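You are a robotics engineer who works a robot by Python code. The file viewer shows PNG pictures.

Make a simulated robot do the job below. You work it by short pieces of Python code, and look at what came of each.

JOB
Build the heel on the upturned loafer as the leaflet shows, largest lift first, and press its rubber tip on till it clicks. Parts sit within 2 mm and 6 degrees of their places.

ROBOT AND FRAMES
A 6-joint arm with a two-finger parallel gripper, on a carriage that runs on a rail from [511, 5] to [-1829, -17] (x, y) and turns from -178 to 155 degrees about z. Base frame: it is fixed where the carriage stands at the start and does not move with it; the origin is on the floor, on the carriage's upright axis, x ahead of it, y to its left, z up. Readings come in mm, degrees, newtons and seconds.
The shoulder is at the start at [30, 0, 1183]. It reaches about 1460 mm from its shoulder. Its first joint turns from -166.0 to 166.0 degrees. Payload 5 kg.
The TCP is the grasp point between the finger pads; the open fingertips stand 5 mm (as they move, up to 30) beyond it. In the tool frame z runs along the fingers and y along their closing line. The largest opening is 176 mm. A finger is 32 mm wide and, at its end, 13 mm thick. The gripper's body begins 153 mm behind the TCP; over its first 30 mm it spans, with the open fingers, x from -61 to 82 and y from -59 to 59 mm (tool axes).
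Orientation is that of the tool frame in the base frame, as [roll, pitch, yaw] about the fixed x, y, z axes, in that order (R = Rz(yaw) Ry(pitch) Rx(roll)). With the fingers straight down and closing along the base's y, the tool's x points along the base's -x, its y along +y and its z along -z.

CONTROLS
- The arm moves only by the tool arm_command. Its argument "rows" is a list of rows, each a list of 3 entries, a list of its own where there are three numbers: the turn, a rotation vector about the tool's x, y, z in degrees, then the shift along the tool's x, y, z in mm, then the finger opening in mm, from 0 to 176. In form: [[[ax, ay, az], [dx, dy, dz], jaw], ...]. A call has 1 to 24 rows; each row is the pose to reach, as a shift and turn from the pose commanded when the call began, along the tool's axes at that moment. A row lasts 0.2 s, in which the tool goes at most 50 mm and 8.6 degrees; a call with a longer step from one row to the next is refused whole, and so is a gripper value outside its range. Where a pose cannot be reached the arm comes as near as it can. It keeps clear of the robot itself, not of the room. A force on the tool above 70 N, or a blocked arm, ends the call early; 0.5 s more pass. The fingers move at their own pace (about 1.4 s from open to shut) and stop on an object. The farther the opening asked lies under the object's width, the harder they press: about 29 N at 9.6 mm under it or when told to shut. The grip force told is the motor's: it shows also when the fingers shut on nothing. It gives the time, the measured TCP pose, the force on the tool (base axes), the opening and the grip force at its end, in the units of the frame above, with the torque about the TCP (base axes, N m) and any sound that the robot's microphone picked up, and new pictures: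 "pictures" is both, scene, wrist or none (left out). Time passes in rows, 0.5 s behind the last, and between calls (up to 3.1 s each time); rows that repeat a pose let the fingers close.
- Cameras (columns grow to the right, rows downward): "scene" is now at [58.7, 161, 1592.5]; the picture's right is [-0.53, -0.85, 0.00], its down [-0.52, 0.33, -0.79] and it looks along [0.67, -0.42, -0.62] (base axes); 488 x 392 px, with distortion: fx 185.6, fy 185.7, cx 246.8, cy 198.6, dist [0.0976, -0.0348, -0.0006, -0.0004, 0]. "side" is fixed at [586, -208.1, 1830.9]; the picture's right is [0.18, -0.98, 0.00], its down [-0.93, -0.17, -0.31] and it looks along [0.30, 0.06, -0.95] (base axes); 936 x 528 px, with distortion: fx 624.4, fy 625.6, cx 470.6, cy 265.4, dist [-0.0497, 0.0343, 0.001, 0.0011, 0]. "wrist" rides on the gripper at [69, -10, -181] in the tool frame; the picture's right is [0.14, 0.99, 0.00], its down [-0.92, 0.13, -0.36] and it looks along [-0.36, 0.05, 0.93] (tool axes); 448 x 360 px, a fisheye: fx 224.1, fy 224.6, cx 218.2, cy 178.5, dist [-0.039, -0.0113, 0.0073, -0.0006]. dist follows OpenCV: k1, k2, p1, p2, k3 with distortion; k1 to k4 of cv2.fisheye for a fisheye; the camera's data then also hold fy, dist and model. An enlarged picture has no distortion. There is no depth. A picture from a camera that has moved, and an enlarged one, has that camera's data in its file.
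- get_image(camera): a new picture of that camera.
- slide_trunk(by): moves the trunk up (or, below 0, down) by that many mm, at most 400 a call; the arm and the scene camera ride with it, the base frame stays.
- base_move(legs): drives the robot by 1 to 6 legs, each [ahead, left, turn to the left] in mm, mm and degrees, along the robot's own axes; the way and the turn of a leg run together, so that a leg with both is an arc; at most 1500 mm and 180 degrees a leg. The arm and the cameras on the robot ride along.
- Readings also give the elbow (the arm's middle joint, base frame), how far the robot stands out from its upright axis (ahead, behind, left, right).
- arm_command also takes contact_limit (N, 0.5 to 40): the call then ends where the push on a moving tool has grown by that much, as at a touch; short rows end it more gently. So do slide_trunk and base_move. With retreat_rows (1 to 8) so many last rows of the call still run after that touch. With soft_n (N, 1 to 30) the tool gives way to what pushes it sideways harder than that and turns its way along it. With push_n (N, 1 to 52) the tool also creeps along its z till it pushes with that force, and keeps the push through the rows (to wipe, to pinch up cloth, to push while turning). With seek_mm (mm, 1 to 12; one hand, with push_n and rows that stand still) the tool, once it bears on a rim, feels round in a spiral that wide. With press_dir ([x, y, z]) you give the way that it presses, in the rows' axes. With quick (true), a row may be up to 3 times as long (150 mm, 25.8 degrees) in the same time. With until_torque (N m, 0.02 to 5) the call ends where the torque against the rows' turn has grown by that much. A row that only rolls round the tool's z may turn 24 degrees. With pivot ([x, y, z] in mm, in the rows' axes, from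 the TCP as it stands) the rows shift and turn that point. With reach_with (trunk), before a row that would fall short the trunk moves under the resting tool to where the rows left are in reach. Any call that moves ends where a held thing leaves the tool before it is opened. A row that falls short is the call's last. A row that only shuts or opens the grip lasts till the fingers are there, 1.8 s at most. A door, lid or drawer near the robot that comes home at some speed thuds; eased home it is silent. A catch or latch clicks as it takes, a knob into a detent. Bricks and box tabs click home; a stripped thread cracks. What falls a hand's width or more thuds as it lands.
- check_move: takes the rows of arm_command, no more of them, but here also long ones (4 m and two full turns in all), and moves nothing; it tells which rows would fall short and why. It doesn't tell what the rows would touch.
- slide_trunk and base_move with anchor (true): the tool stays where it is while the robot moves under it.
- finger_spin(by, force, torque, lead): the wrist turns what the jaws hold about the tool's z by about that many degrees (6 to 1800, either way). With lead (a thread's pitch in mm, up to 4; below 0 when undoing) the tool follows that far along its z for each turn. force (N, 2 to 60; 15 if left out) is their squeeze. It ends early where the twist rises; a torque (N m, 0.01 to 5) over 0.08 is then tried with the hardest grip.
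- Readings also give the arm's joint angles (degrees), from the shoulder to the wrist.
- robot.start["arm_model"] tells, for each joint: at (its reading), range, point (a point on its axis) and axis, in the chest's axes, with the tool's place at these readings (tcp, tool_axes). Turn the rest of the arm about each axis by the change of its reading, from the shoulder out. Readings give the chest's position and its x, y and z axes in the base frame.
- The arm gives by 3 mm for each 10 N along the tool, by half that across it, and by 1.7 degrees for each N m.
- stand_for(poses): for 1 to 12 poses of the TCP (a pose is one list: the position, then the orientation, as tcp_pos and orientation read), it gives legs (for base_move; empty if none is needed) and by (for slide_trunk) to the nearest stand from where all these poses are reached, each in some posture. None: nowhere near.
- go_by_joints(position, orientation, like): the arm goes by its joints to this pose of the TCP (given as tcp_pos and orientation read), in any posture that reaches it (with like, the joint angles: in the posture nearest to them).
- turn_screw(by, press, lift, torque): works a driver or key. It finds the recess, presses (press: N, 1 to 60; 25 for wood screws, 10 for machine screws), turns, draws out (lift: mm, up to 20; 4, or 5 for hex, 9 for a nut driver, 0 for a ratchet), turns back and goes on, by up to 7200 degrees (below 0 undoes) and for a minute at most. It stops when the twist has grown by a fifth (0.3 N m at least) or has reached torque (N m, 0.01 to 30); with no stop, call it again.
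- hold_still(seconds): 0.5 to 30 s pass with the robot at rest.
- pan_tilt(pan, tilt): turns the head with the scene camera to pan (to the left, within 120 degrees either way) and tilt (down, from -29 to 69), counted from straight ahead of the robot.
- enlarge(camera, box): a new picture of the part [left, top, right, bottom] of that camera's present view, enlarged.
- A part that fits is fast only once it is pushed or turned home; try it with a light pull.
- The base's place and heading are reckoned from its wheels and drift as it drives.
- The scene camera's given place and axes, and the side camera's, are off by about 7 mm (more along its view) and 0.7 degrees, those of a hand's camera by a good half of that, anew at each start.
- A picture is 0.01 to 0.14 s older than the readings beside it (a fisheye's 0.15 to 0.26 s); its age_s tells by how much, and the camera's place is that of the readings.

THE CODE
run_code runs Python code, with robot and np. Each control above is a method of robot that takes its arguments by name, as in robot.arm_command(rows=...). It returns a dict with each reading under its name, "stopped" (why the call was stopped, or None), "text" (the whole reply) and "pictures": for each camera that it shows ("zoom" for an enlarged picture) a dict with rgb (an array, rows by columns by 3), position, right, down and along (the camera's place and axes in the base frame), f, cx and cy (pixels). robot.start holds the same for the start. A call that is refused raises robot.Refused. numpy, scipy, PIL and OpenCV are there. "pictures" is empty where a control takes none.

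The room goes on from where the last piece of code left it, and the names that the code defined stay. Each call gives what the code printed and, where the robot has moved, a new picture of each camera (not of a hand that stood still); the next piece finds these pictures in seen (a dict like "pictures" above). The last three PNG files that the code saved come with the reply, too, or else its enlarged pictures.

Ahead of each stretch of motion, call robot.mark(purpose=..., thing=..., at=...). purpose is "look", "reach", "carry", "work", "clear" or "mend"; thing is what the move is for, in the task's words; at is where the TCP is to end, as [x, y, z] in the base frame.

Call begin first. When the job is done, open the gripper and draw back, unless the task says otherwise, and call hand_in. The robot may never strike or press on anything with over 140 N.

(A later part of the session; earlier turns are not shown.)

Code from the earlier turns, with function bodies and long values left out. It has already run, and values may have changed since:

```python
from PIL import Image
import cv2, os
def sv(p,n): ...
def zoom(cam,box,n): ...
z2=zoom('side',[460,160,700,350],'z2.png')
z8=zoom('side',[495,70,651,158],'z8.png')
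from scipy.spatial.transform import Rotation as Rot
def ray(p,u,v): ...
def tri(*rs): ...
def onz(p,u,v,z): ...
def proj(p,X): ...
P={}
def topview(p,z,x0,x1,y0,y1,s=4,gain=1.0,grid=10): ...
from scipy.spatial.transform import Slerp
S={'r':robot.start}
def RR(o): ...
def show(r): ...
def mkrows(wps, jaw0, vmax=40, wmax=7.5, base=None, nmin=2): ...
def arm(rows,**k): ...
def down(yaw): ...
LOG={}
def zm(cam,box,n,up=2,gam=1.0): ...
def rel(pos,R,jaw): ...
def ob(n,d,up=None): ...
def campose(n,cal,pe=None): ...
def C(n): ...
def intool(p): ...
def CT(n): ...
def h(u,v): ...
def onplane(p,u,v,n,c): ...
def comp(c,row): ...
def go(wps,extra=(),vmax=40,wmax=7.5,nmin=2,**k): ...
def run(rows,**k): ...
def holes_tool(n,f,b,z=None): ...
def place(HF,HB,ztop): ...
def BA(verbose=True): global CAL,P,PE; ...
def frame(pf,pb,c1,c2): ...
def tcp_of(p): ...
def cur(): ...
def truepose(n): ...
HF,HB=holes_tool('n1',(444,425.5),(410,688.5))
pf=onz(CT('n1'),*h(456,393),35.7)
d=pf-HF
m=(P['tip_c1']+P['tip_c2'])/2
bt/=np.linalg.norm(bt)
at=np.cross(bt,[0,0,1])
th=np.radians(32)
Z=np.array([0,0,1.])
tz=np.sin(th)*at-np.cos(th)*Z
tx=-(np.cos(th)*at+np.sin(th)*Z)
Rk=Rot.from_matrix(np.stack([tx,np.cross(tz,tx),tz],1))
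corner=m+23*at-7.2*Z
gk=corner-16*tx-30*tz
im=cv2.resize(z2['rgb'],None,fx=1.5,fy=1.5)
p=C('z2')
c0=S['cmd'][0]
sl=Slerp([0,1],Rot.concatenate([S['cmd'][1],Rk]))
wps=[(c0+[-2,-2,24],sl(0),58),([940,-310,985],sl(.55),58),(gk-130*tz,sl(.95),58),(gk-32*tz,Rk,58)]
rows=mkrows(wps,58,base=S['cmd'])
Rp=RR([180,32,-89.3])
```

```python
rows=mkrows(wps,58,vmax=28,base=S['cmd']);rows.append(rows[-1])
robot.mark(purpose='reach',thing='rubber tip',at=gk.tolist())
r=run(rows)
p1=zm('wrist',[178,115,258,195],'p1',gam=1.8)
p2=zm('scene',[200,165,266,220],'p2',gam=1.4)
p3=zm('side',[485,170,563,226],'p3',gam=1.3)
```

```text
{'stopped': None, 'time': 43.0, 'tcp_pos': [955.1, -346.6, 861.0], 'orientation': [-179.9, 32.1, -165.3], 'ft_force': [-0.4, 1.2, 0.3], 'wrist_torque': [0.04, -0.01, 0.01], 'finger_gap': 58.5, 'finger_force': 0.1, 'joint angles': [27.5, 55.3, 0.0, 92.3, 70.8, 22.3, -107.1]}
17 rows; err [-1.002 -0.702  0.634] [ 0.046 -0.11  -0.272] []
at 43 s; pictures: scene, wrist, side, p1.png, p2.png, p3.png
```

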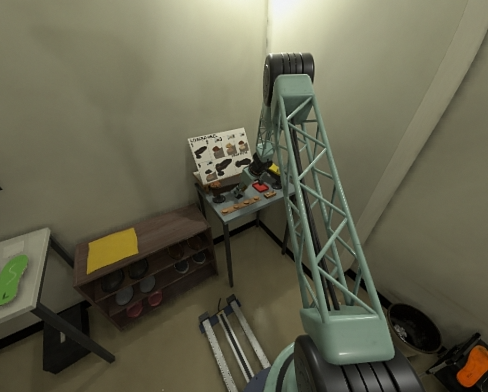

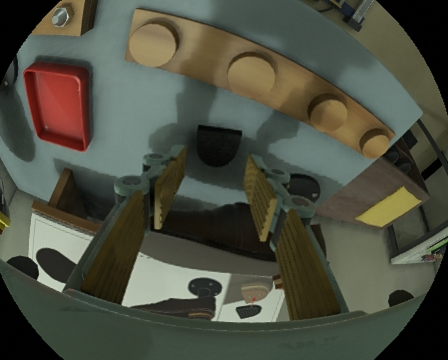

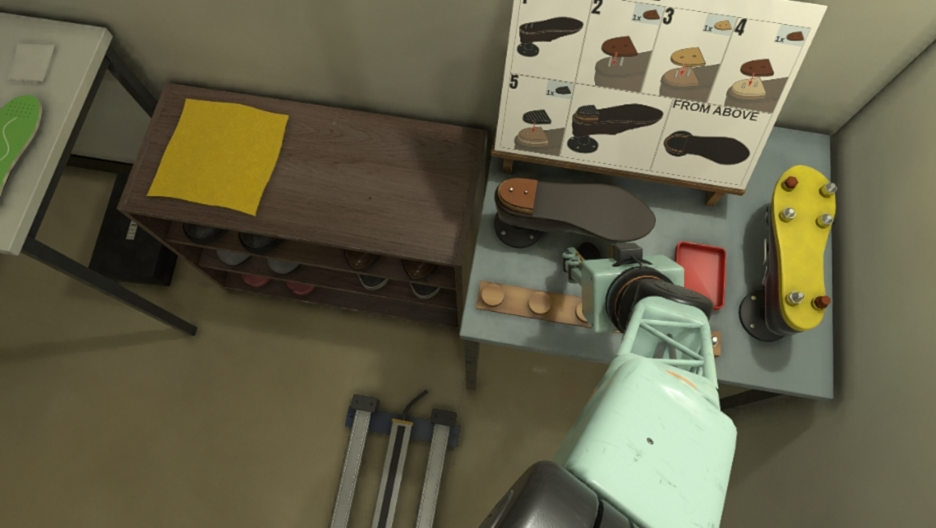

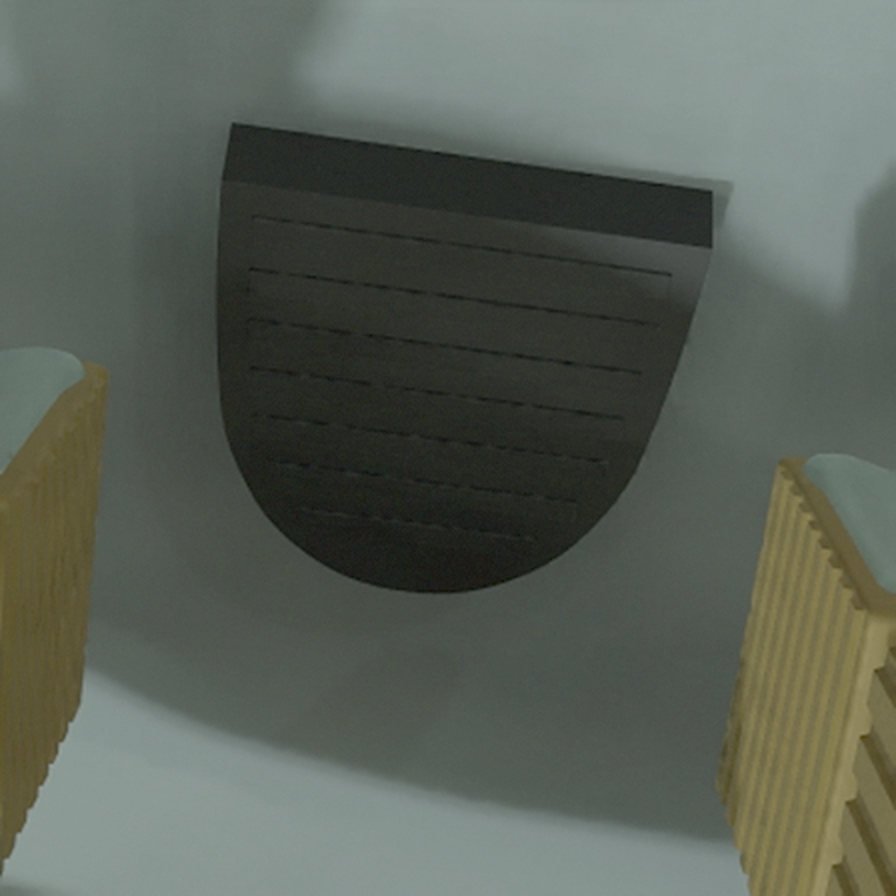

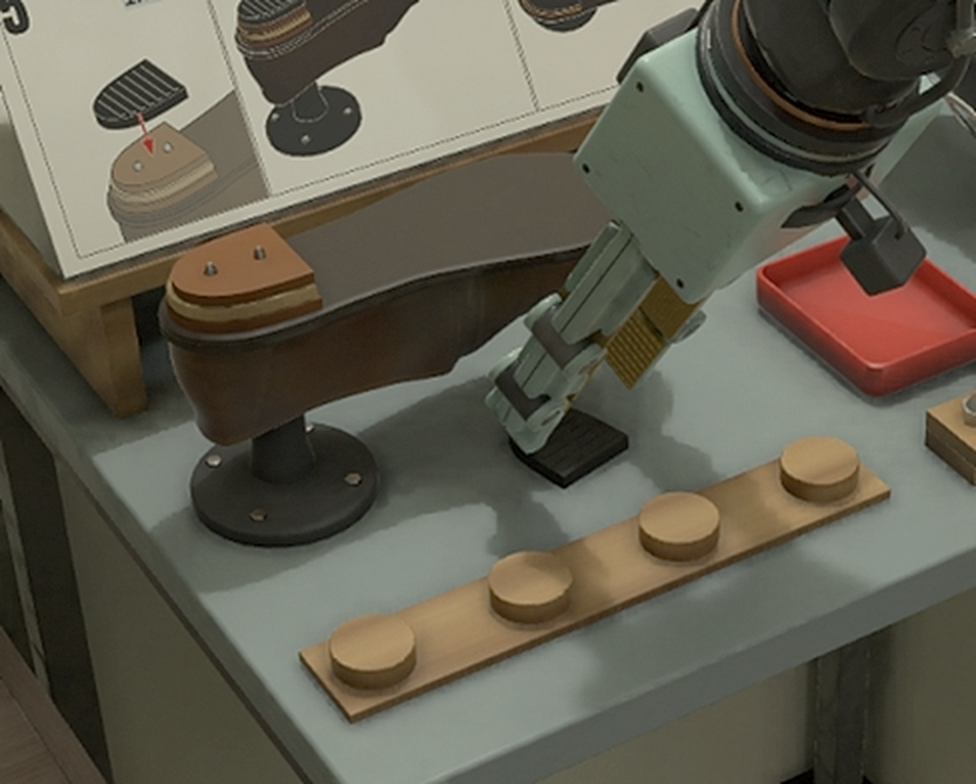

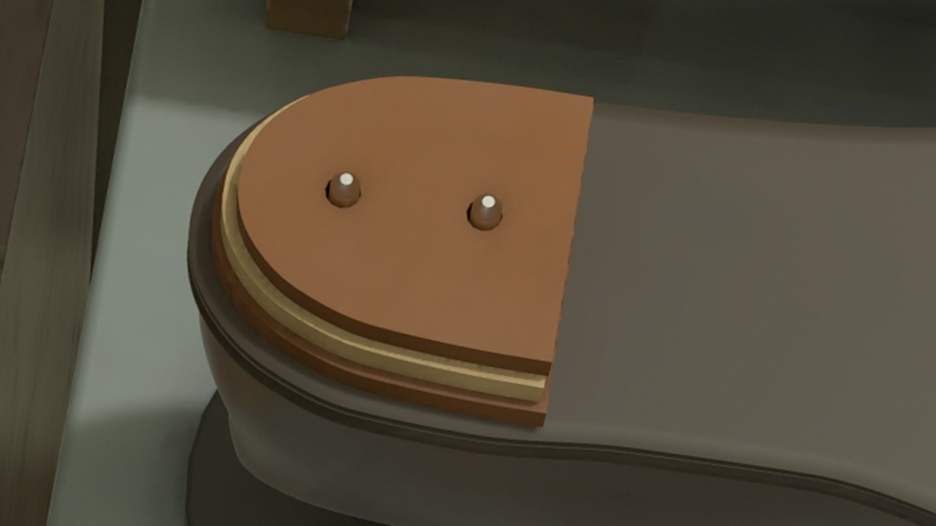

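```python
p4=zm('wrist',[110,0,290,110],'p4',gam=1.2)
p5=zm('wrist',[280,85,405,205],'p5',gam=1.2)
Image.open('o3.png').save('t1.png')
```

```text
at 43 s; pictures: p4.png, p5.png, t1.png
```

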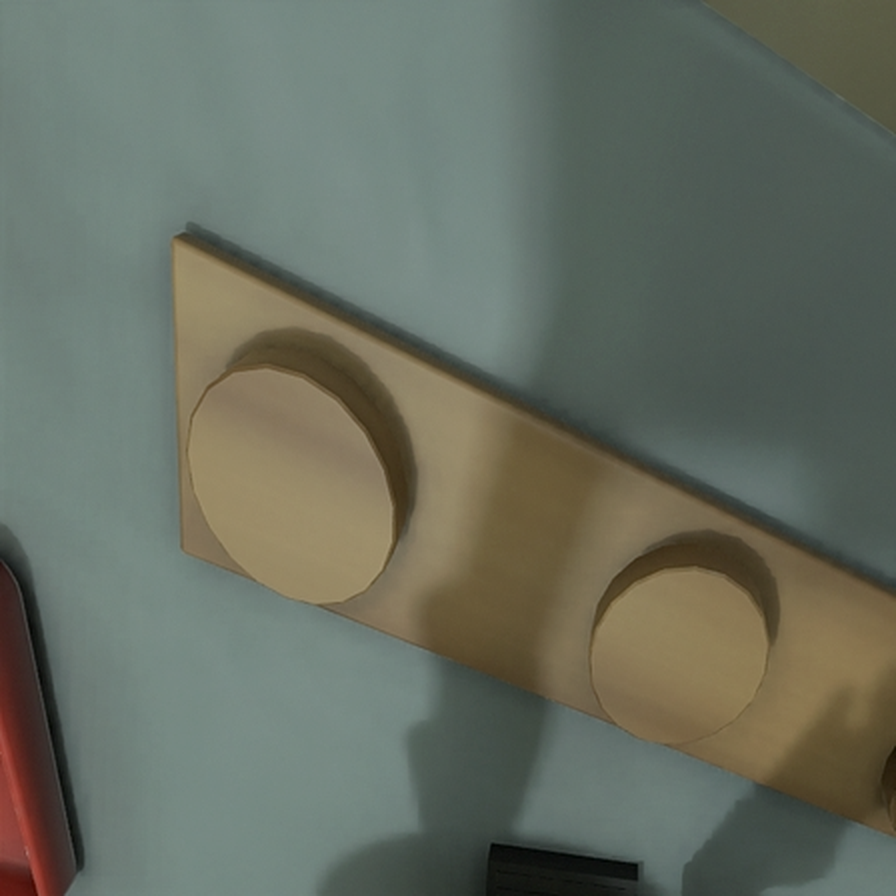

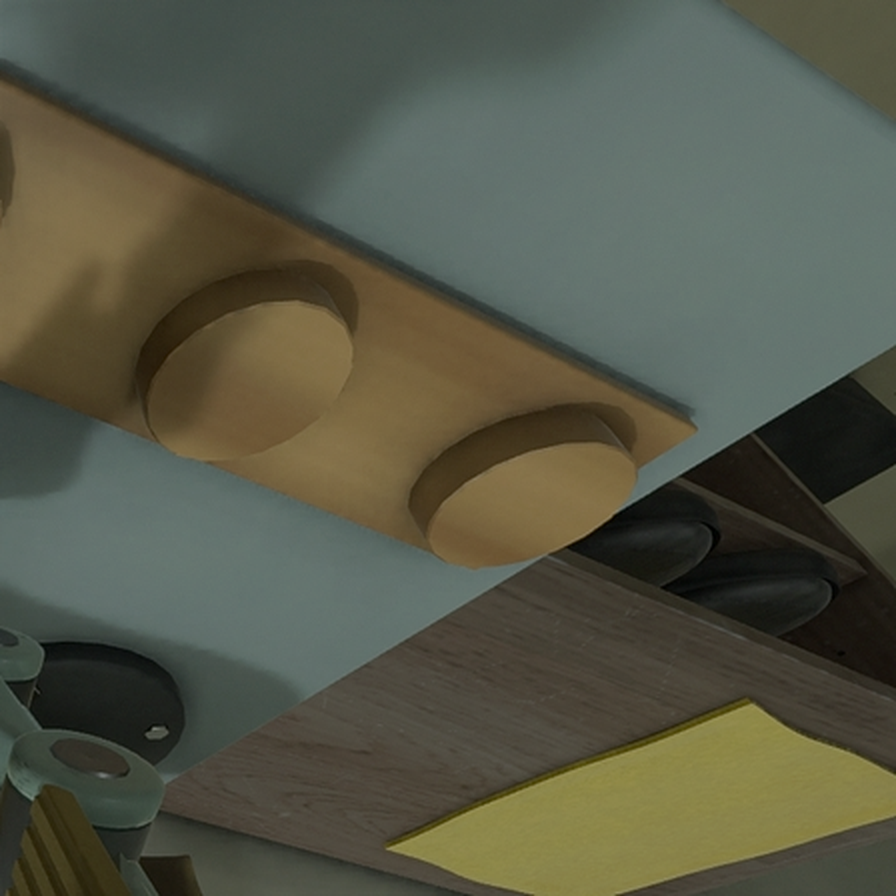

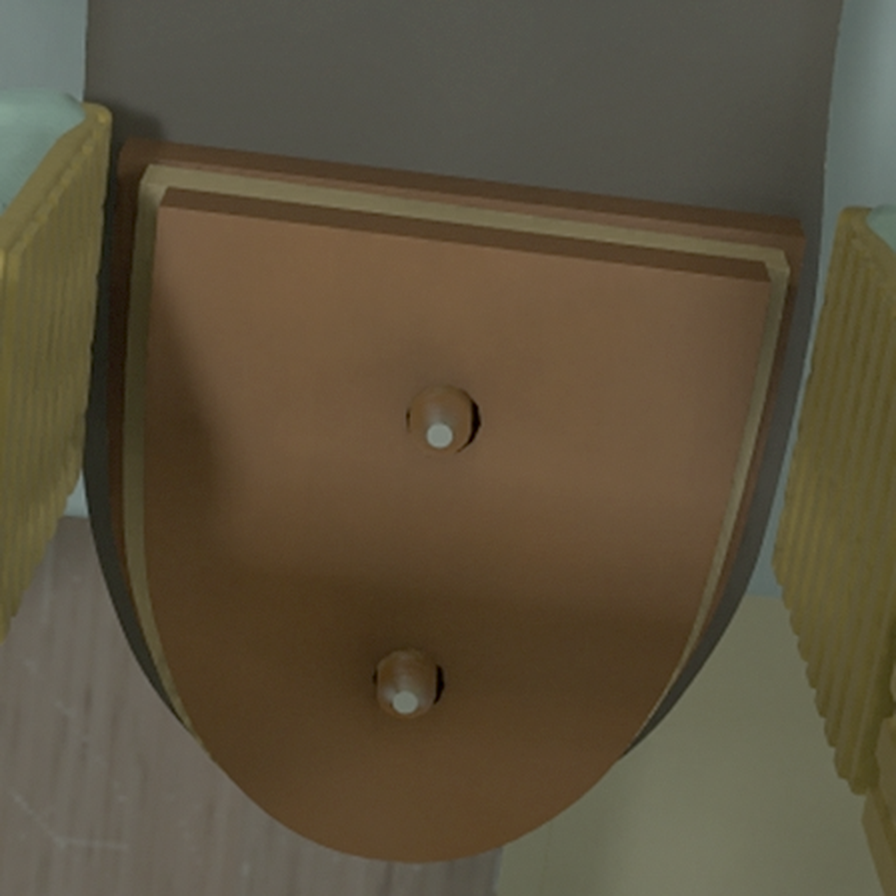

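```python
ob('p1',dict(tip_c1=(713,249),tip_c2=(221,181)))
ob('p4',dict(rack_c3=(172,237),rack_c4=(181,551)))
ob('p5',dict(peg2=(251,383),bolt1=(157,733)))
for n,v in dict(e5=[(206,374),(568,421),(468,355),(401,239)],f4=[(226,421),(603,455),(499,396),(427,286)],j3=[(280,359),(607,409),(516,347),(454,239)],o4=[(318,451),(649,465),(556,414),(491,319)]).items():
    ob(n,dict(zip(('L1','L2','L3','L4'),v)))
z8['cam']='side';z8['tcp']=LOG['z2']['tcp'];LOG['z8']=z8
ob('z8',dict(L1=(297,238),L2=(229,379),L3=(276,340),L4=(336,322)))
ob('j1',dict(pin_f_top=(456,292.5),pin_b_top=(414.5,560.5)))
ob('o3',dict(pin_f_top=(439,435),pin_b_top=(405,701.5),S1=(159,205),S2=(770,282)))
ob('p3',dict(pin_f_top=(488,201.5),pin_b_top=(346,178.5),S1=(594,97),S2=(551,361)))
ob('p2',dict(S1=(271,224),S2=(314,272)))
BA()
t,R=truepose('p1');print(t,R.as_euler('xyz',degrees=True),S['cmd'][0])
m=(P['tip_c1']+P['tip_c2'])/2;bt=P['tip_c1']-P['tip_c2'];print(np.linalg.norm(bt));bt[2]=0;bt/=np.linalg.norm(bt);at=np.cross(bt,[0,0,1])
tz=np.sin(th)*at-np.cos(th)*Z;tx=-(np.cos(th)*at+np.sin(th)*Z);Rk=Rot.from_matrix(np.stack([tx,np.cross(tz,tx),tz],1))
corner=m+24*at-7.7*Z;gk=corner-16*tx-30*tz
dk=R.inv().apply(gk-t);rk=(R.inv()*Rk).as_rotvec(degrees=True);print(dk,rk)
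```

```text
rms px 0.49480681609121463 [(('p2', 'S1'), 2.4), (('p5', 'peg2'), 1.7), (('b3', 'sm_c1'), 1.3), (('b3', 'T_dl'), 1.2), (('a3', 'sm_c1'), 1.1)]
{'side': array([-2.882, -2.792,  3.824,  0.427,  0.124,  0.062]), 'scene': array([-0.869,  0.918,  6.441,  0.256,  0.17 ,  0.325]), 'wrist': array([ 3.222, -0.181,  6.205, -0.15 , -0.164,  0.204])}
L1 [1148.9 -221.7  970.5]; L2 [1126.9 -210.4  931.3]; L3 [1133.6 -221.2  944. ]; L4 [1137.3 -236.3  951.2]; S1 [1043.  -230.1  932.9]; S2 [ 993.8 -230.3  932.7]; T_dl [ 17.2 -55.5 -17.9]; T_dr [ 17.2  55.4 -17.9]; T_l1 [ 15.7 -37.8  26. ]; T_l2 [-15.  -37.6  26.1]; T_pr [ 18.6  54.9 -70.5]; T_r1 [15.5 37.8 25.9]; T_r2 [-15.3  37.8  26. ]; big_c1 [ 908.6 -322.8  822.9]; big_c2 [ 850.6 -323.4  822.9]; big_hb [ 880.  -361.7  823.9]; big_hf [ 879.7 -337.8  823.9]; bolt1 [ 994.1 -189.7  810.8]; bolt2 [ 994.3 -239.6  811.6]; peg2 [ 878.8 -270.9  816.7]; peg4 [ 880.9 -431.1  816.7]; pin_b_top [1018.4 -191.4  937.2]; pin_f_top [1018.5 -215.4  937.3]; rack_c [ 902.6 -166.   804.9]; rack_c3 [ 856.5 -455.5  805.1]; rack_c4 [ 906.3 -455.4  804.3]; sm_c1 [ 909.6 -484.5  805.2]; sm_c2 [ 958.3 -477.6  805.3]; sm_hb [ 928.5 -442.4  805.6]; sm_hf [ 931.9 -466.2  805.6]; tan_c1 [ 839.9 -234.6  806.6]; tan_c2 [ 806.7 -192.6  804.9]; tan_hb [ 850.8 -191.2  821.6]; tan_hf [ 833.9 -205.   811.7]; tip_c1 [ 946.  -327.2  807.5]; tip_c2 [ 957.6 -370.5  807.4]; 
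[ 827.61 -209.46  862.51] [-0.058 -0.02  -0.827  0.076 -0.037  0.109]
[ 840.91 -215.47 1059.52] [-0.545  0.446  0.381  0.303  0.239 -0.106]
[ 876.67 -337.27  896.58] [ 0.182  0.08  -0.6   -0.18   0.017  0.082]
[ 879.68 -343.    842.01] [ 0.25  -0.337  0.353 -0.045 -0.005  0.02 ]
[ 932.75 -470.82  853.75] [ 0.795  0.007  0.852  0.107 -0.033  0.2  ]
[ 954.5  -348.58  861.53] [ 0.182  0.42  -1.449  0.006  0.12   0.224]
[ 968.59 -265.23  999.75] [-0.87   0.317  0.067  0.064  0.102 -0.779]
[1018.33 -220.89  958.92] [ 0.037 -0.097  0.064  0.041 -0.009 -0.004]
[1018.49 -203.99  971.02] [ 0.533 -0.106  0.259  0.006  0.003 -0.069]
[1018.7  -210.22  968.21] [ 0.227 -0.173 -0.415  0.118  0.1    0.11 ]
[1019.69 -209.84  943.72] [-1.056 -0.684  1.141 -0.073 -0.09  -0.056]
[ 954.682 -348.16   860.081] [ 179.938   32.003 -165.159] [ 955.502 -347.878  860.896]
44.838771604173985
[-1.869  0.109 32.292] [ 0.018  0.003 -0.071]
at 43 s; pictures: none, as the robot has not moved
```

```python
rows=[[[0,0,0],[float(dk[0])*min(1,z/20),0.1,z],58] for z in (5,10,15,20,25,28.5,31,32.3)]
r=run(rows,contact_limit=4)
q0=zm('wrist',[178,115,258,195],'q0',gam=1.9)
q2=zm('scene',[215,178,256,211],'q2',gam=1.6)
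```

```text
{'stopped': None, 'time': 45.0, 'tcp_pos': [972.7, -342.4, 836.0], 'orientation': [-179.9, 32.1, -165.3], 'ft_force': [0.2, -0.2, 0.4], 'wrist_torque': [0.03, -0.02, 0.0], 'finger_gap': 58.5, 'finger_force': 0.1, 'joint angles': [26.7, 57.9, 0.0, 89.7, 71.5, 21.8, -107.1]}
8 rows; err [ 0.013  1.196 -0.974] [-0.01  -0.047 -0.146] []
at 45 s; pictures: scene, wrist, side, q0.png, q2.png
```

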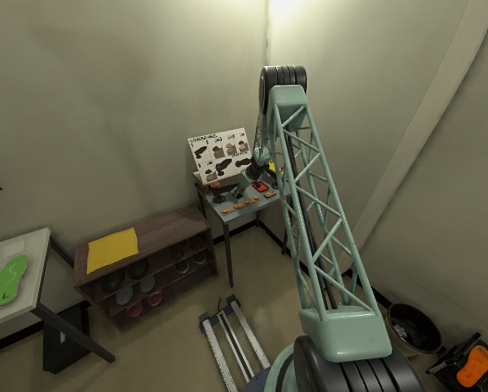

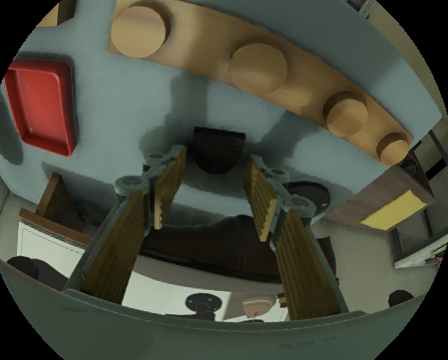

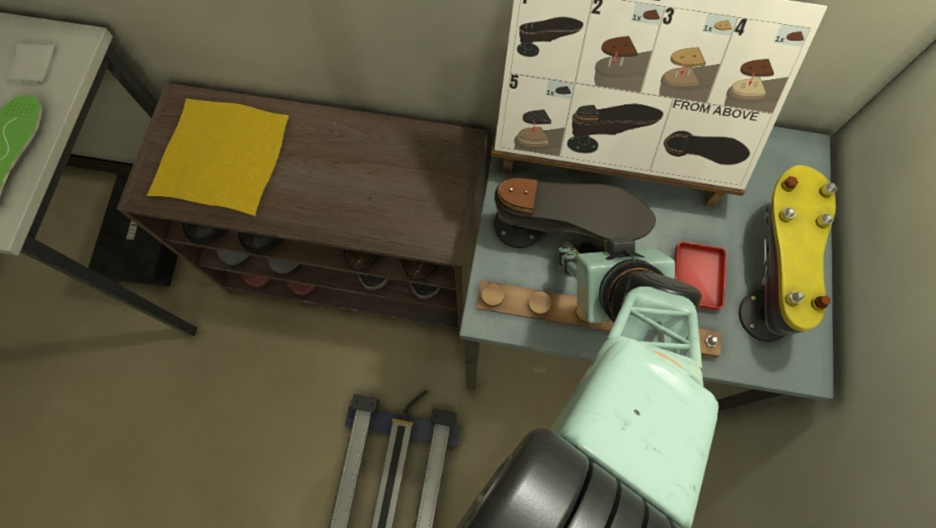

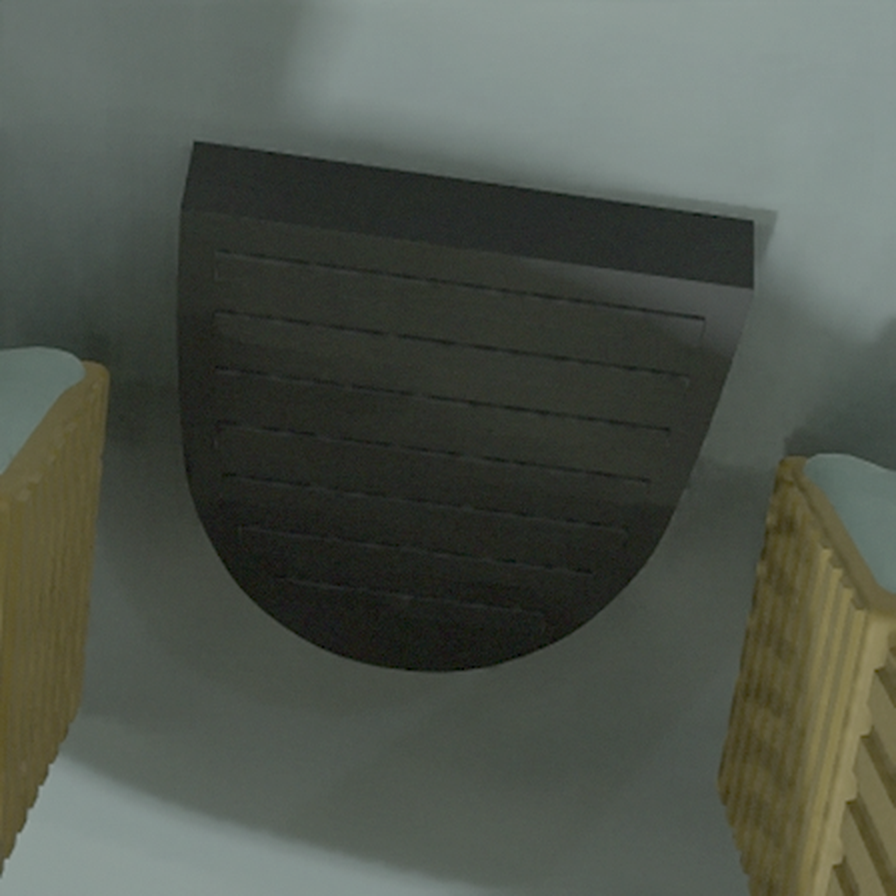

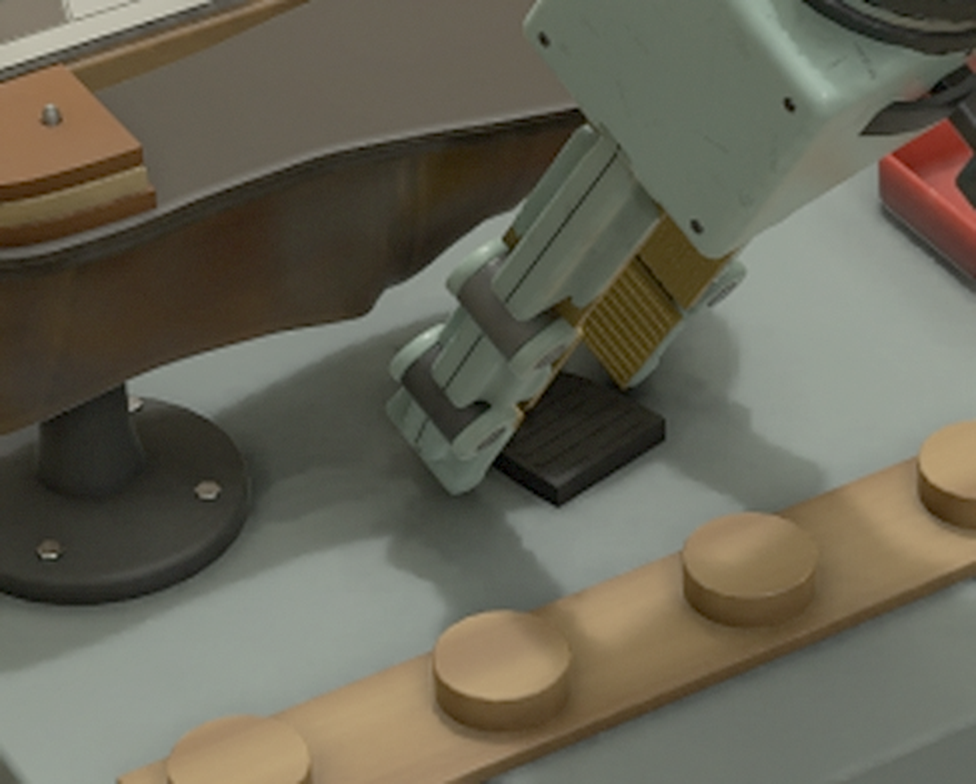

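```python
UPt=np.array([-np.sin(th),0,-np.cos(th)]);At=np.array([-np.cos(th),0,np.sin(th)])
def edge_tool(n,l,r_,W):
    p=CT(n);c=-40;A=onplane(p,*h(*l),UPt,c);B=onplane(p,*h(*r_),UPt,c);s=W/np.linalg.norm(A-B);o=p['position']
    return o+(A-o)*s,o+(B-o)*s
def alu(X): return np.array([X@At,X[1],X@UPt])
A,B=edge_tool('q0',(181,209),(754,289),44.84);print(alu(A),alu(B))
A2,B2=edge_tool('q0',(194,141),(753,221),44.84);print(alu(A2),alu(B2))
print('pad corner',alu(np.array([15.5,0,27.5])),alu(np.array([16,0,30.])))
```

```text
[-22.223 -22.906 -27.118] [-22.025  21.934 -27.118]
[-22.37  -22.965 -34.91 ] [-22.06   21.874 -34.91 ]
pad corner [  1.428   0.    -31.535] [  2.329   0.    -33.92 ]
at 45 s; pictures: none, as the robot has not moved
```

```python
d=(-UPt*1.0+[0,-0.3,0]).tolist()
r=run([[[0,0,0],d,52],[[0,0,0],d,32],[[0,0,0],d,32]])
q1=zm('wrist',[178,115,258,195],'q1',gam=1.9)
q3=zm('scene',[215,178,256,211],'q3',gam=1.6)
```

```text
{'stopped': None, 'time': 46.6, 'tcp_pos': [973.4, -345.5, 833.9], 'orientation': [-179.9, 32.1, -165.3], 'ft_force': [0.6, -0.1, 0.1], 'wrist_torque': [0.03, -0.01, 0.01], 'finger_gap': 43.2, 'finger_force': 28.2, 'joint angles': [26.8, 58.0, 0.0, 89.6, 71.5, 21.8, -107.1]}
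3 rows; err [ 0.316 -0.434 -0.024] [-0.063 -0.086 -0.153] []
at 47 s; pictures: scene, wrist, side, q1.png, q3.png
```

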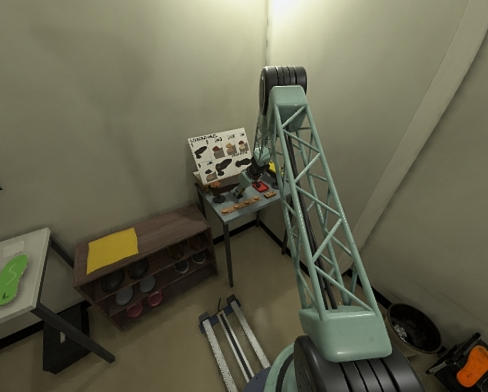

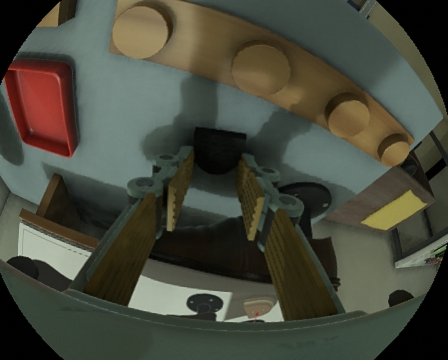

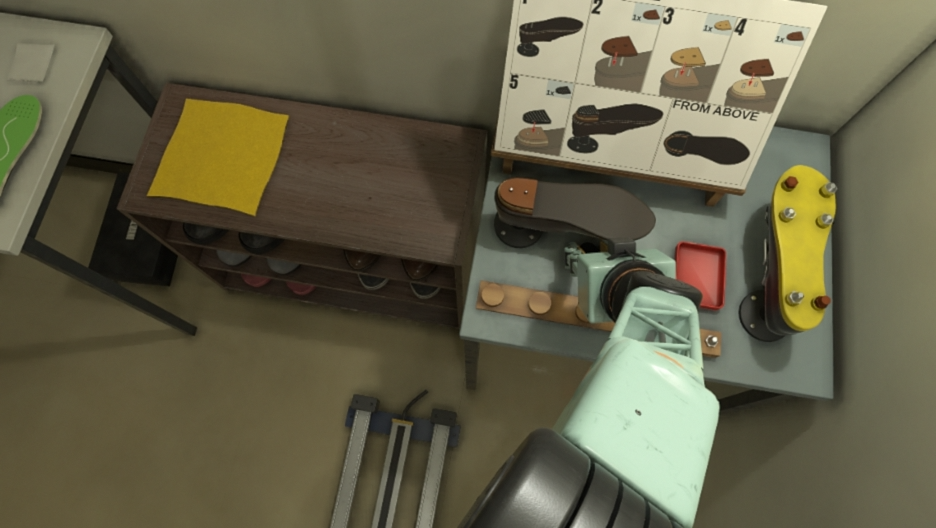

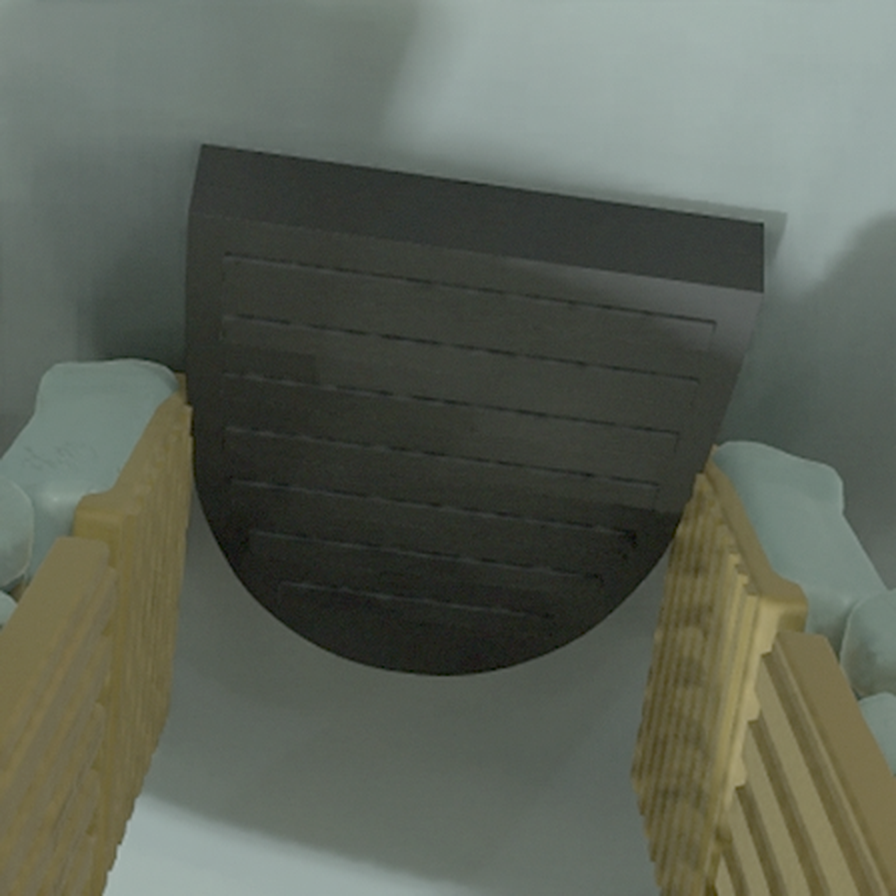

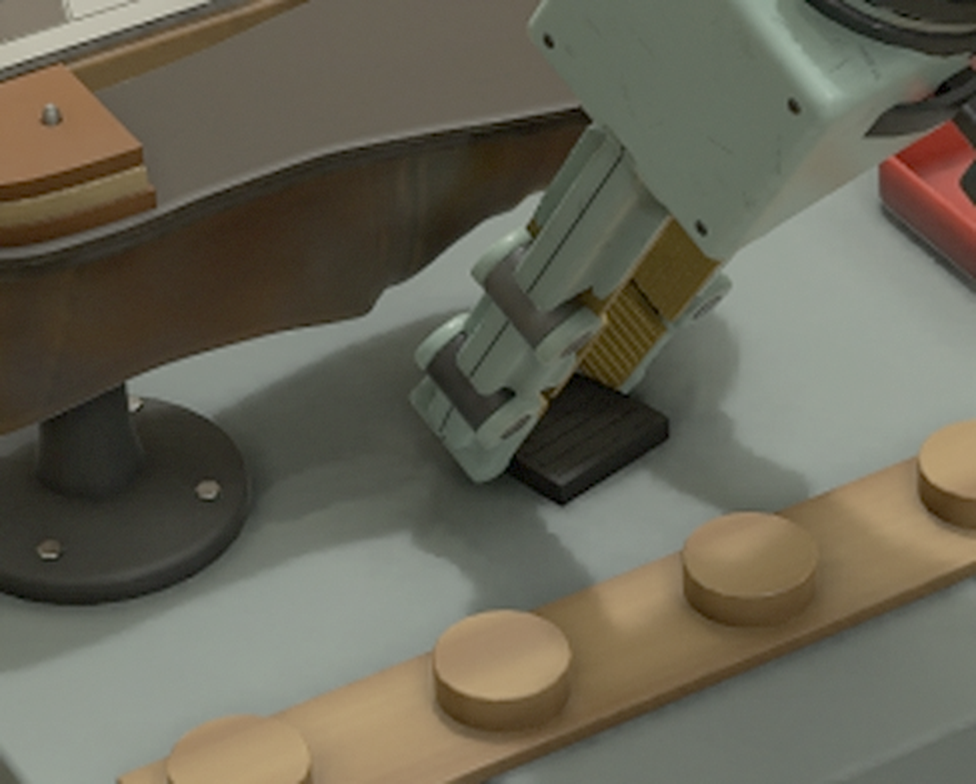

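```python
A,B=edge_tool('q1',(189,212),(765,293),44.84);print(alu(A),alu(B))
A2,B2=edge_tool('q1',(202,144),(763,224),44.84);print(alu(A2),alu(B2))
mb=(A+B+A2+B2)/4-4*UPt;e=(B-A+B2-A2);e/=np.linalg.norm(e);ax=np.cross(e,UPt);ax*=np.sign(ax@At)
print(alu(mb),alu(ax))
dp=P['pin_b_top']-P['pin_f_top'];yp=np.degrees(np.arctan2(dp[1],dp[0]));print(yp)
v=RR([180,32,0]).apply(ax);yaw=90.5-np.degrees(np.arctan2(v[1],v[0]));Rp=RR([180,32,yaw])
pm=(P['pin_b_top']+P['pin_f_top'])/2
g=pm+[0,0,6]-Rp.apply(mb+27*ax);print(g,yaw)
c0=S['cmd'][0];sl=Slerp([0,1],Rot.concatenate([S['cmd'][1],Rp]))
wps=[(c0-60*tz,sl(0),32),(c0-140*tz,sl(.06),32),([905,-325,1000],sl(.35),32),(g+[-14,-14,20],sl(.95),32),(g,Rp,32)]
rows=mkrows(wps,32,vmax=32,base=S['cmd']);rows+= [rows[-1]]*2
for w in rows:
    t,R=comp(S['cmd'],w);q=np.array([t+R.apply([x,y,30]) for x in(-17,17) for y in(-36,36)]+[t+R.apply(mb+55*ax)]);print(t.round(),q[:,0].max().round(),q[:,2].min().round())
print(len(rows),robot.check_move(rows=rows)['text'])
```

```text
[-22.869 -22.194 -26.169] [-22.614  22.646 -26.169]
[-22.745 -22.27  -34.224] [-22.466  22.569 -34.224]
[-22.674   0.188 -34.196] [ 1.    -0.006  0.   ]
90.36673387937522
[1018.518 -207.722  977.427] -89.15843604914258
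[ 969. -344.  840.] 1008.0 806.0
[ 957. -348.  861.] 995.0 827.0
[ 940. -352.  889.] 979.0 854.0
[ 919. -358.  918.] 958.0 884.0
[ 903. -362.  946.] 943.0 911.0
[ 902. -359.  968.] 945.0 933.0
[ 903. -345.  989.] 948.0 954.0
[ 905. -328. 1000.] 951.0 965.0
[ 910. -312. 1000.] 957.0 966.0
[ 923. -296. 1000.] 969.0 965.0
[ 941. -278. 1000.] 987.0 965.0
[ 962. -259.  999.] 1006.0 965.0
[ 983. -241.  999.] 1025.0 964.0
[1002. -224.  998.] 1040.0 963.0
[1014. -212.  985.] 1051.0 950.0
[1019. -208.  977.] 1054.0 943.0
[1019. -208.  977.] 1054.0 943.0
[1019. -208.  977.] 1054.0 943.0
18 every row is in reach
at 47 s; pictures: scene, wrist, side
```

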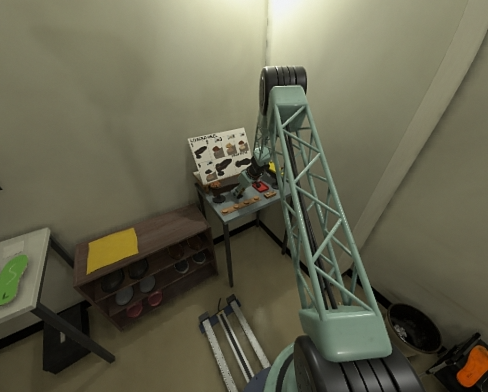

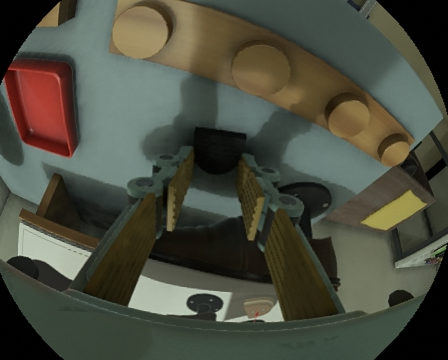

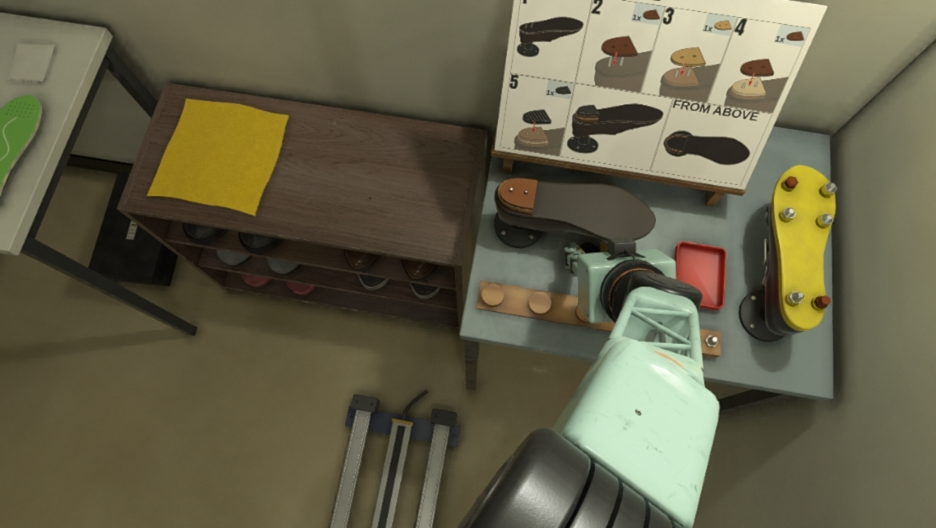

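```python
robot.mark(purpose='carry',thing='rubber tip',at=(g-[0,0,10]).tolist())
r=run(rows)
s1=zm('wrist',[178,105,263,190],'s1',gam=1.8)
s2=zm('scene',[198,168,239,201],'s2',gam=1.6)
s3=zm('wrist',[50,90,160,200],'s3',gam=1.2)
```

```text
{'stopped': None, 'time': 50.4, 'tcp_pos': [1017.8, -209.6, 976.8], 'orientation': [179.8, 32.5, -89.3], 'ft_force': [0.2, -0.7, -0.2], 'wrist_torque': [0.06, 0.01, 0.0], 'finger_gap': 43.2, 'finger_force': 28.3, 'joint angles': [21.4, 66.5, 0.0, 46.6, 30.1, 81.7, -120.5]}
18 rows; err [-0.948 -0.548 -0.287] [ 0.412  0.076 -0.182] []
at 50 s; pictures: scene, wrist, side, s1.png, s2.png, s3.png
```

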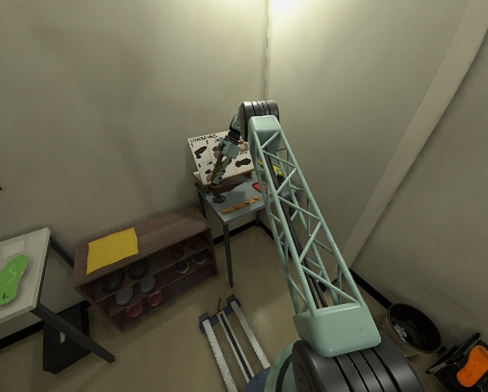

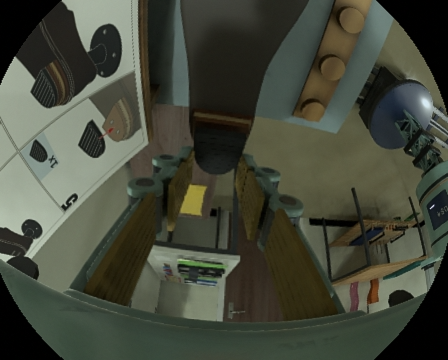

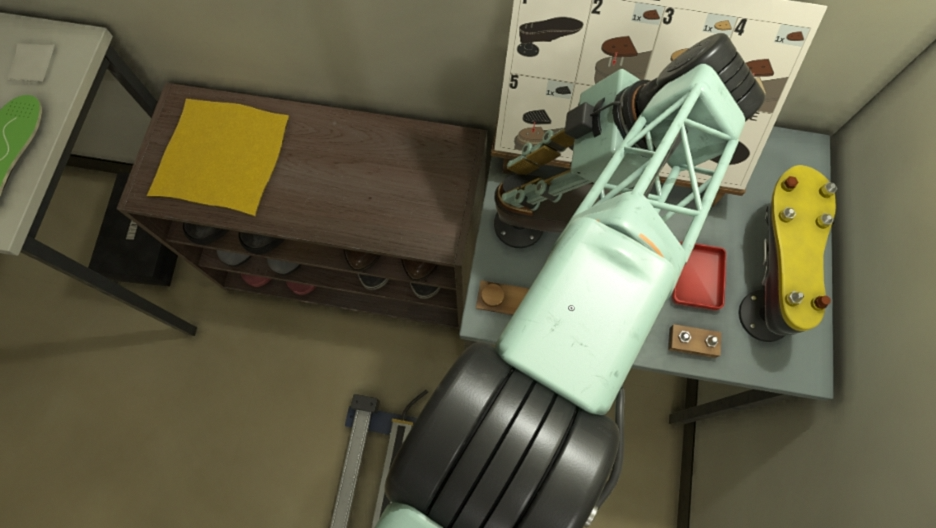

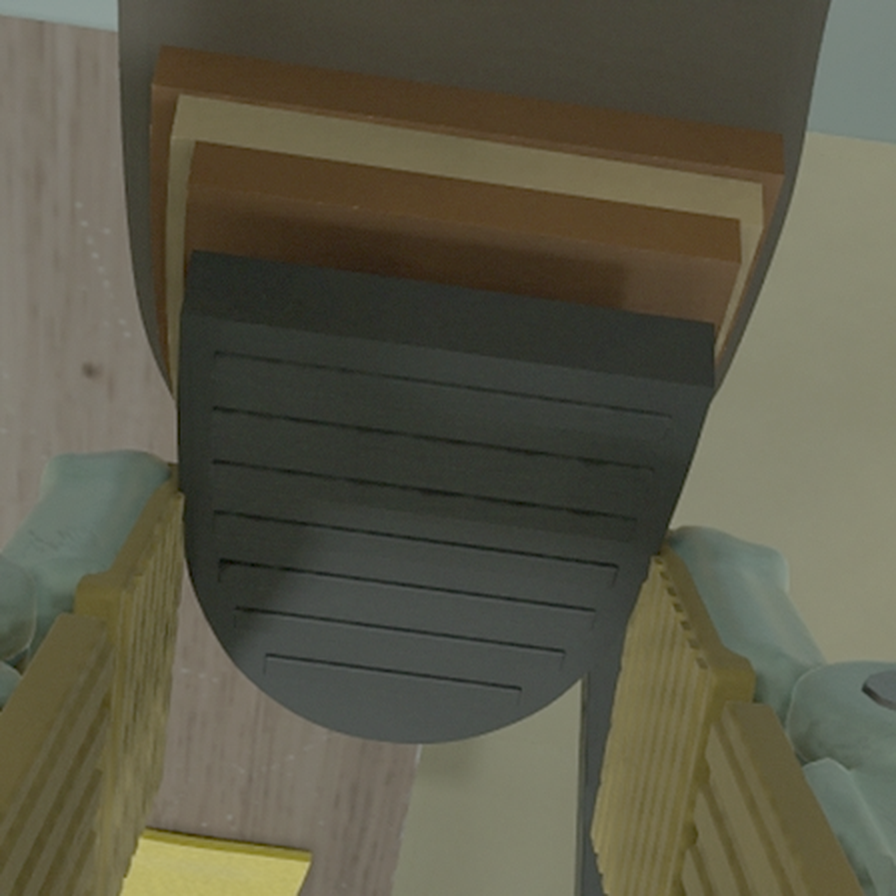

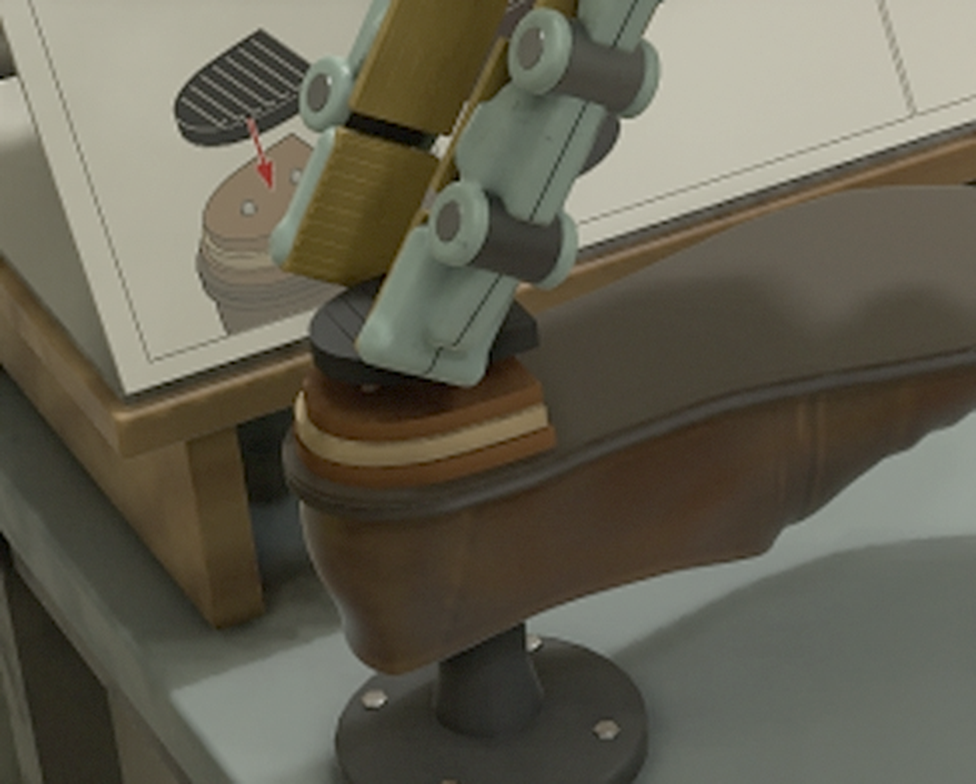

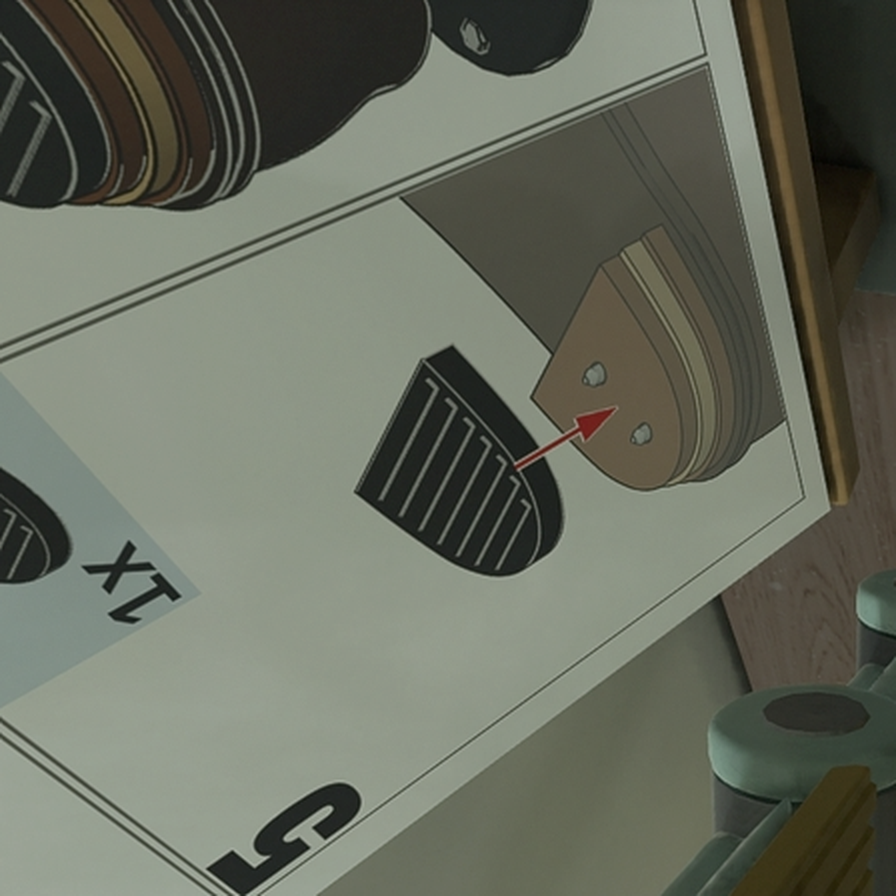

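```python
s4=zm('side',[485,160,563,216],'s4',gam=1.8)
s5=zm('wrist',[275,35,365,130],'s5',gam=1.2)
ob('s1',dict(S1=(189,183),S2=(741,261)))
ob('s3',dict(L1=(356,492),L2=(618,406),L3=(531,399),L4=(453,345)))
BA()
t,R=truepose('s1');print(t,R.as_euler('xyz',degrees=True),S['cmd'][0])
A,B=edge_tool('s1',(180,315),(714,389),44.84);print(alu(A),alu(B))
A2,B2=edge_tool('s1',(192,251),(714,324),44.84);print(alu(A2),alu(B2))
print([ (t+R.apply(x)).round(2) for x in(A,B,A2,B2)])
print('holes',t+R.apply(mb+15*ax),t+R.apply(mb+39*ax),'pins',P['pin_f_top'],P['pin_b_top'])
print([proj(C('s4'),t+R.apply(x)).round(1) for x in(A,B,A2,B2)],[(proj(C('s2'),t+R.apply(x))*2+.5).round(1) for x in(B,B2)],proj(C('s2'),P['S2'])*2+.5)
```

```text
rms px 0.4936952825357012 [(('p2', 'S1'), 2.4), (('p5', 'peg2'), 1.7), (('b3', 'sm_c1'), 1.3), (('b3', 'T_dl'), 1.2), (('b3', 'T_r1'), 1.1)]
{'side': array([-3.008, -2.26 ,  3.74 ,  0.458,  0.133,  0.072]), 'scene': array([-0.822,  0.959,  6.45 ,  0.266,  0.17 ,  0.344]), 'wrist': array([ 3.246, -0.17 ,  6.017, -0.158, -0.172,  0.212])}
L1 [1148.7 -221.8  970.9]; L2 [1126.6 -210.5  932. ]; L3 [1133.3 -221.3  944.7]; L4 [1137.2 -236.3  951.3]; S1 [1042.7 -230.2  933.4]; S2 [ 993.6 -230.3  933. ]; T_dl [ 17.2 -55.5 -18.1]; T_dr [ 17.3  55.4 -18.1]; T_l1 [ 15.7 -37.9  25.8]; T_l2 [-15.  -37.7  26. ]; T_pr [ 18.6  54.9 -70.7]; T_r1 [15.5 37.9 25.8]; T_r2 [-15.3  37.8  25.8]; big_c1 [ 908.5 -322.9  823.2]; big_c2 [ 850.6 -323.4  823.2]; big_hb [ 879.9 -361.7  824.2]; big_hf [ 879.6 -337.8  824.2]; bolt1 [ 994.  -189.8  811.1]; bolt2 [ 994.3 -239.6  811.9]; peg2 [ 878.7 -271.   817. ]; peg4 [ 880.8 -431.1  817. ]; pin_b_top [1018.2 -191.5  937.6]; pin_f_top [1018.3 -215.4  937.6]; rack_c [ 902.5 -166.1  805.2]; rack_c3 [ 856.4 -455.5  805.4]; rack_c4 [ 906.2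 -455.4  804.5]; sm_c1 [ 909.5 -484.5  805.5]; sm_c2 [ 958.2 -477.6  805.5]; sm_hb [ 928.4 -442.4  805.9]; sm_hf [ 931.8 -466.2  805.9]; tan_c1 [ 839.9 -234.6  806.9]; tan_c2 [ 806.6 -192.6  805.2]; tan_hb [ 850.8 -191.2  821.9]; tan_hf [ 833.8 -205.   812. ]; tip_c1 [ 945.9 -327.2  807.8]; tip_c2 [ 957.5 -370.5  807.7]; 
[ 827.61 -209.46  862.51] [-0.014  0.035 -0.727  0.074 -0.038  0.11 ]
[ 840.91 -215.47 1059.52] [-0.57   0.412  0.371  0.305  0.24  -0.105]
[ 876.67 -337.27  896.58] [ 0.097  0.027 -0.534 -0.171  0.002  0.085]
[ 879.68 -343.    842.01] [ 0.18  -0.392  0.391 -0.046 -0.004  0.019]
[ 932.75 -470.82  853.75] [ 0.683  0.037  0.897  0.11  -0.029  0.203]
[ 954.5  -348.58  861.53] [ 0.23   0.438 -1.327  0.009  0.119  0.226]
[ 968.59 -265.23  999.75] [-0.983  0.349  0.113  0.055  0.096 -0.774]
[1017.57 -208.27  977.14] [ 1.065  0.039 -0.679 -0.011  0.105  0.183]
[1018.33 -220.89  958.92] [-0.174 -0.092  0.138  0.054 -0.069 -0.009]
[1018.49 -203.99  971.02] [ 0.362 -0.129  0.392  0.006 -0.007 -0.056]
[1018.7  -210.22  968.21] [ 0.051 -0.181 -0.301  0.114  0.078  0.116]
[1019.69 -209.84  943.72] [-1.226 -0.7    1.269 -0.065 -0.116 -0.045]
[1018.635 -208.231  976.461] [179.793  32.404 -89.268] [1018.518 -207.722  977.427]
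[-22.544 -22.252 -26.177] [-22.393  22.588 -26.177]
[-22.904 -22.289 -33.786] [-22.766  22.551 -33.786]
[array([1041.13, -230.26,  950.06]), array([ 996.3 , -230.77,  950.2 ]), array([1041.15, -230.57,  942.45]), array([ 996.31, -231.09,  942.58])]
holes [1018.541 -215.666  942.212] [1018.332 -191.667  942.381] pins [1018.343 -215.45   937.611] [1018.19  -191.474  937.572]
[array([602.9, 155.4]), array([565.7, 398.4]), array([599.9, 176.2]), array([563.1, 417.7])] [array([534.1, 323.3]), array([537.7, 346.9])] [542.695 382.322]
at 50 s; pictures: s4.png, s5.png
```

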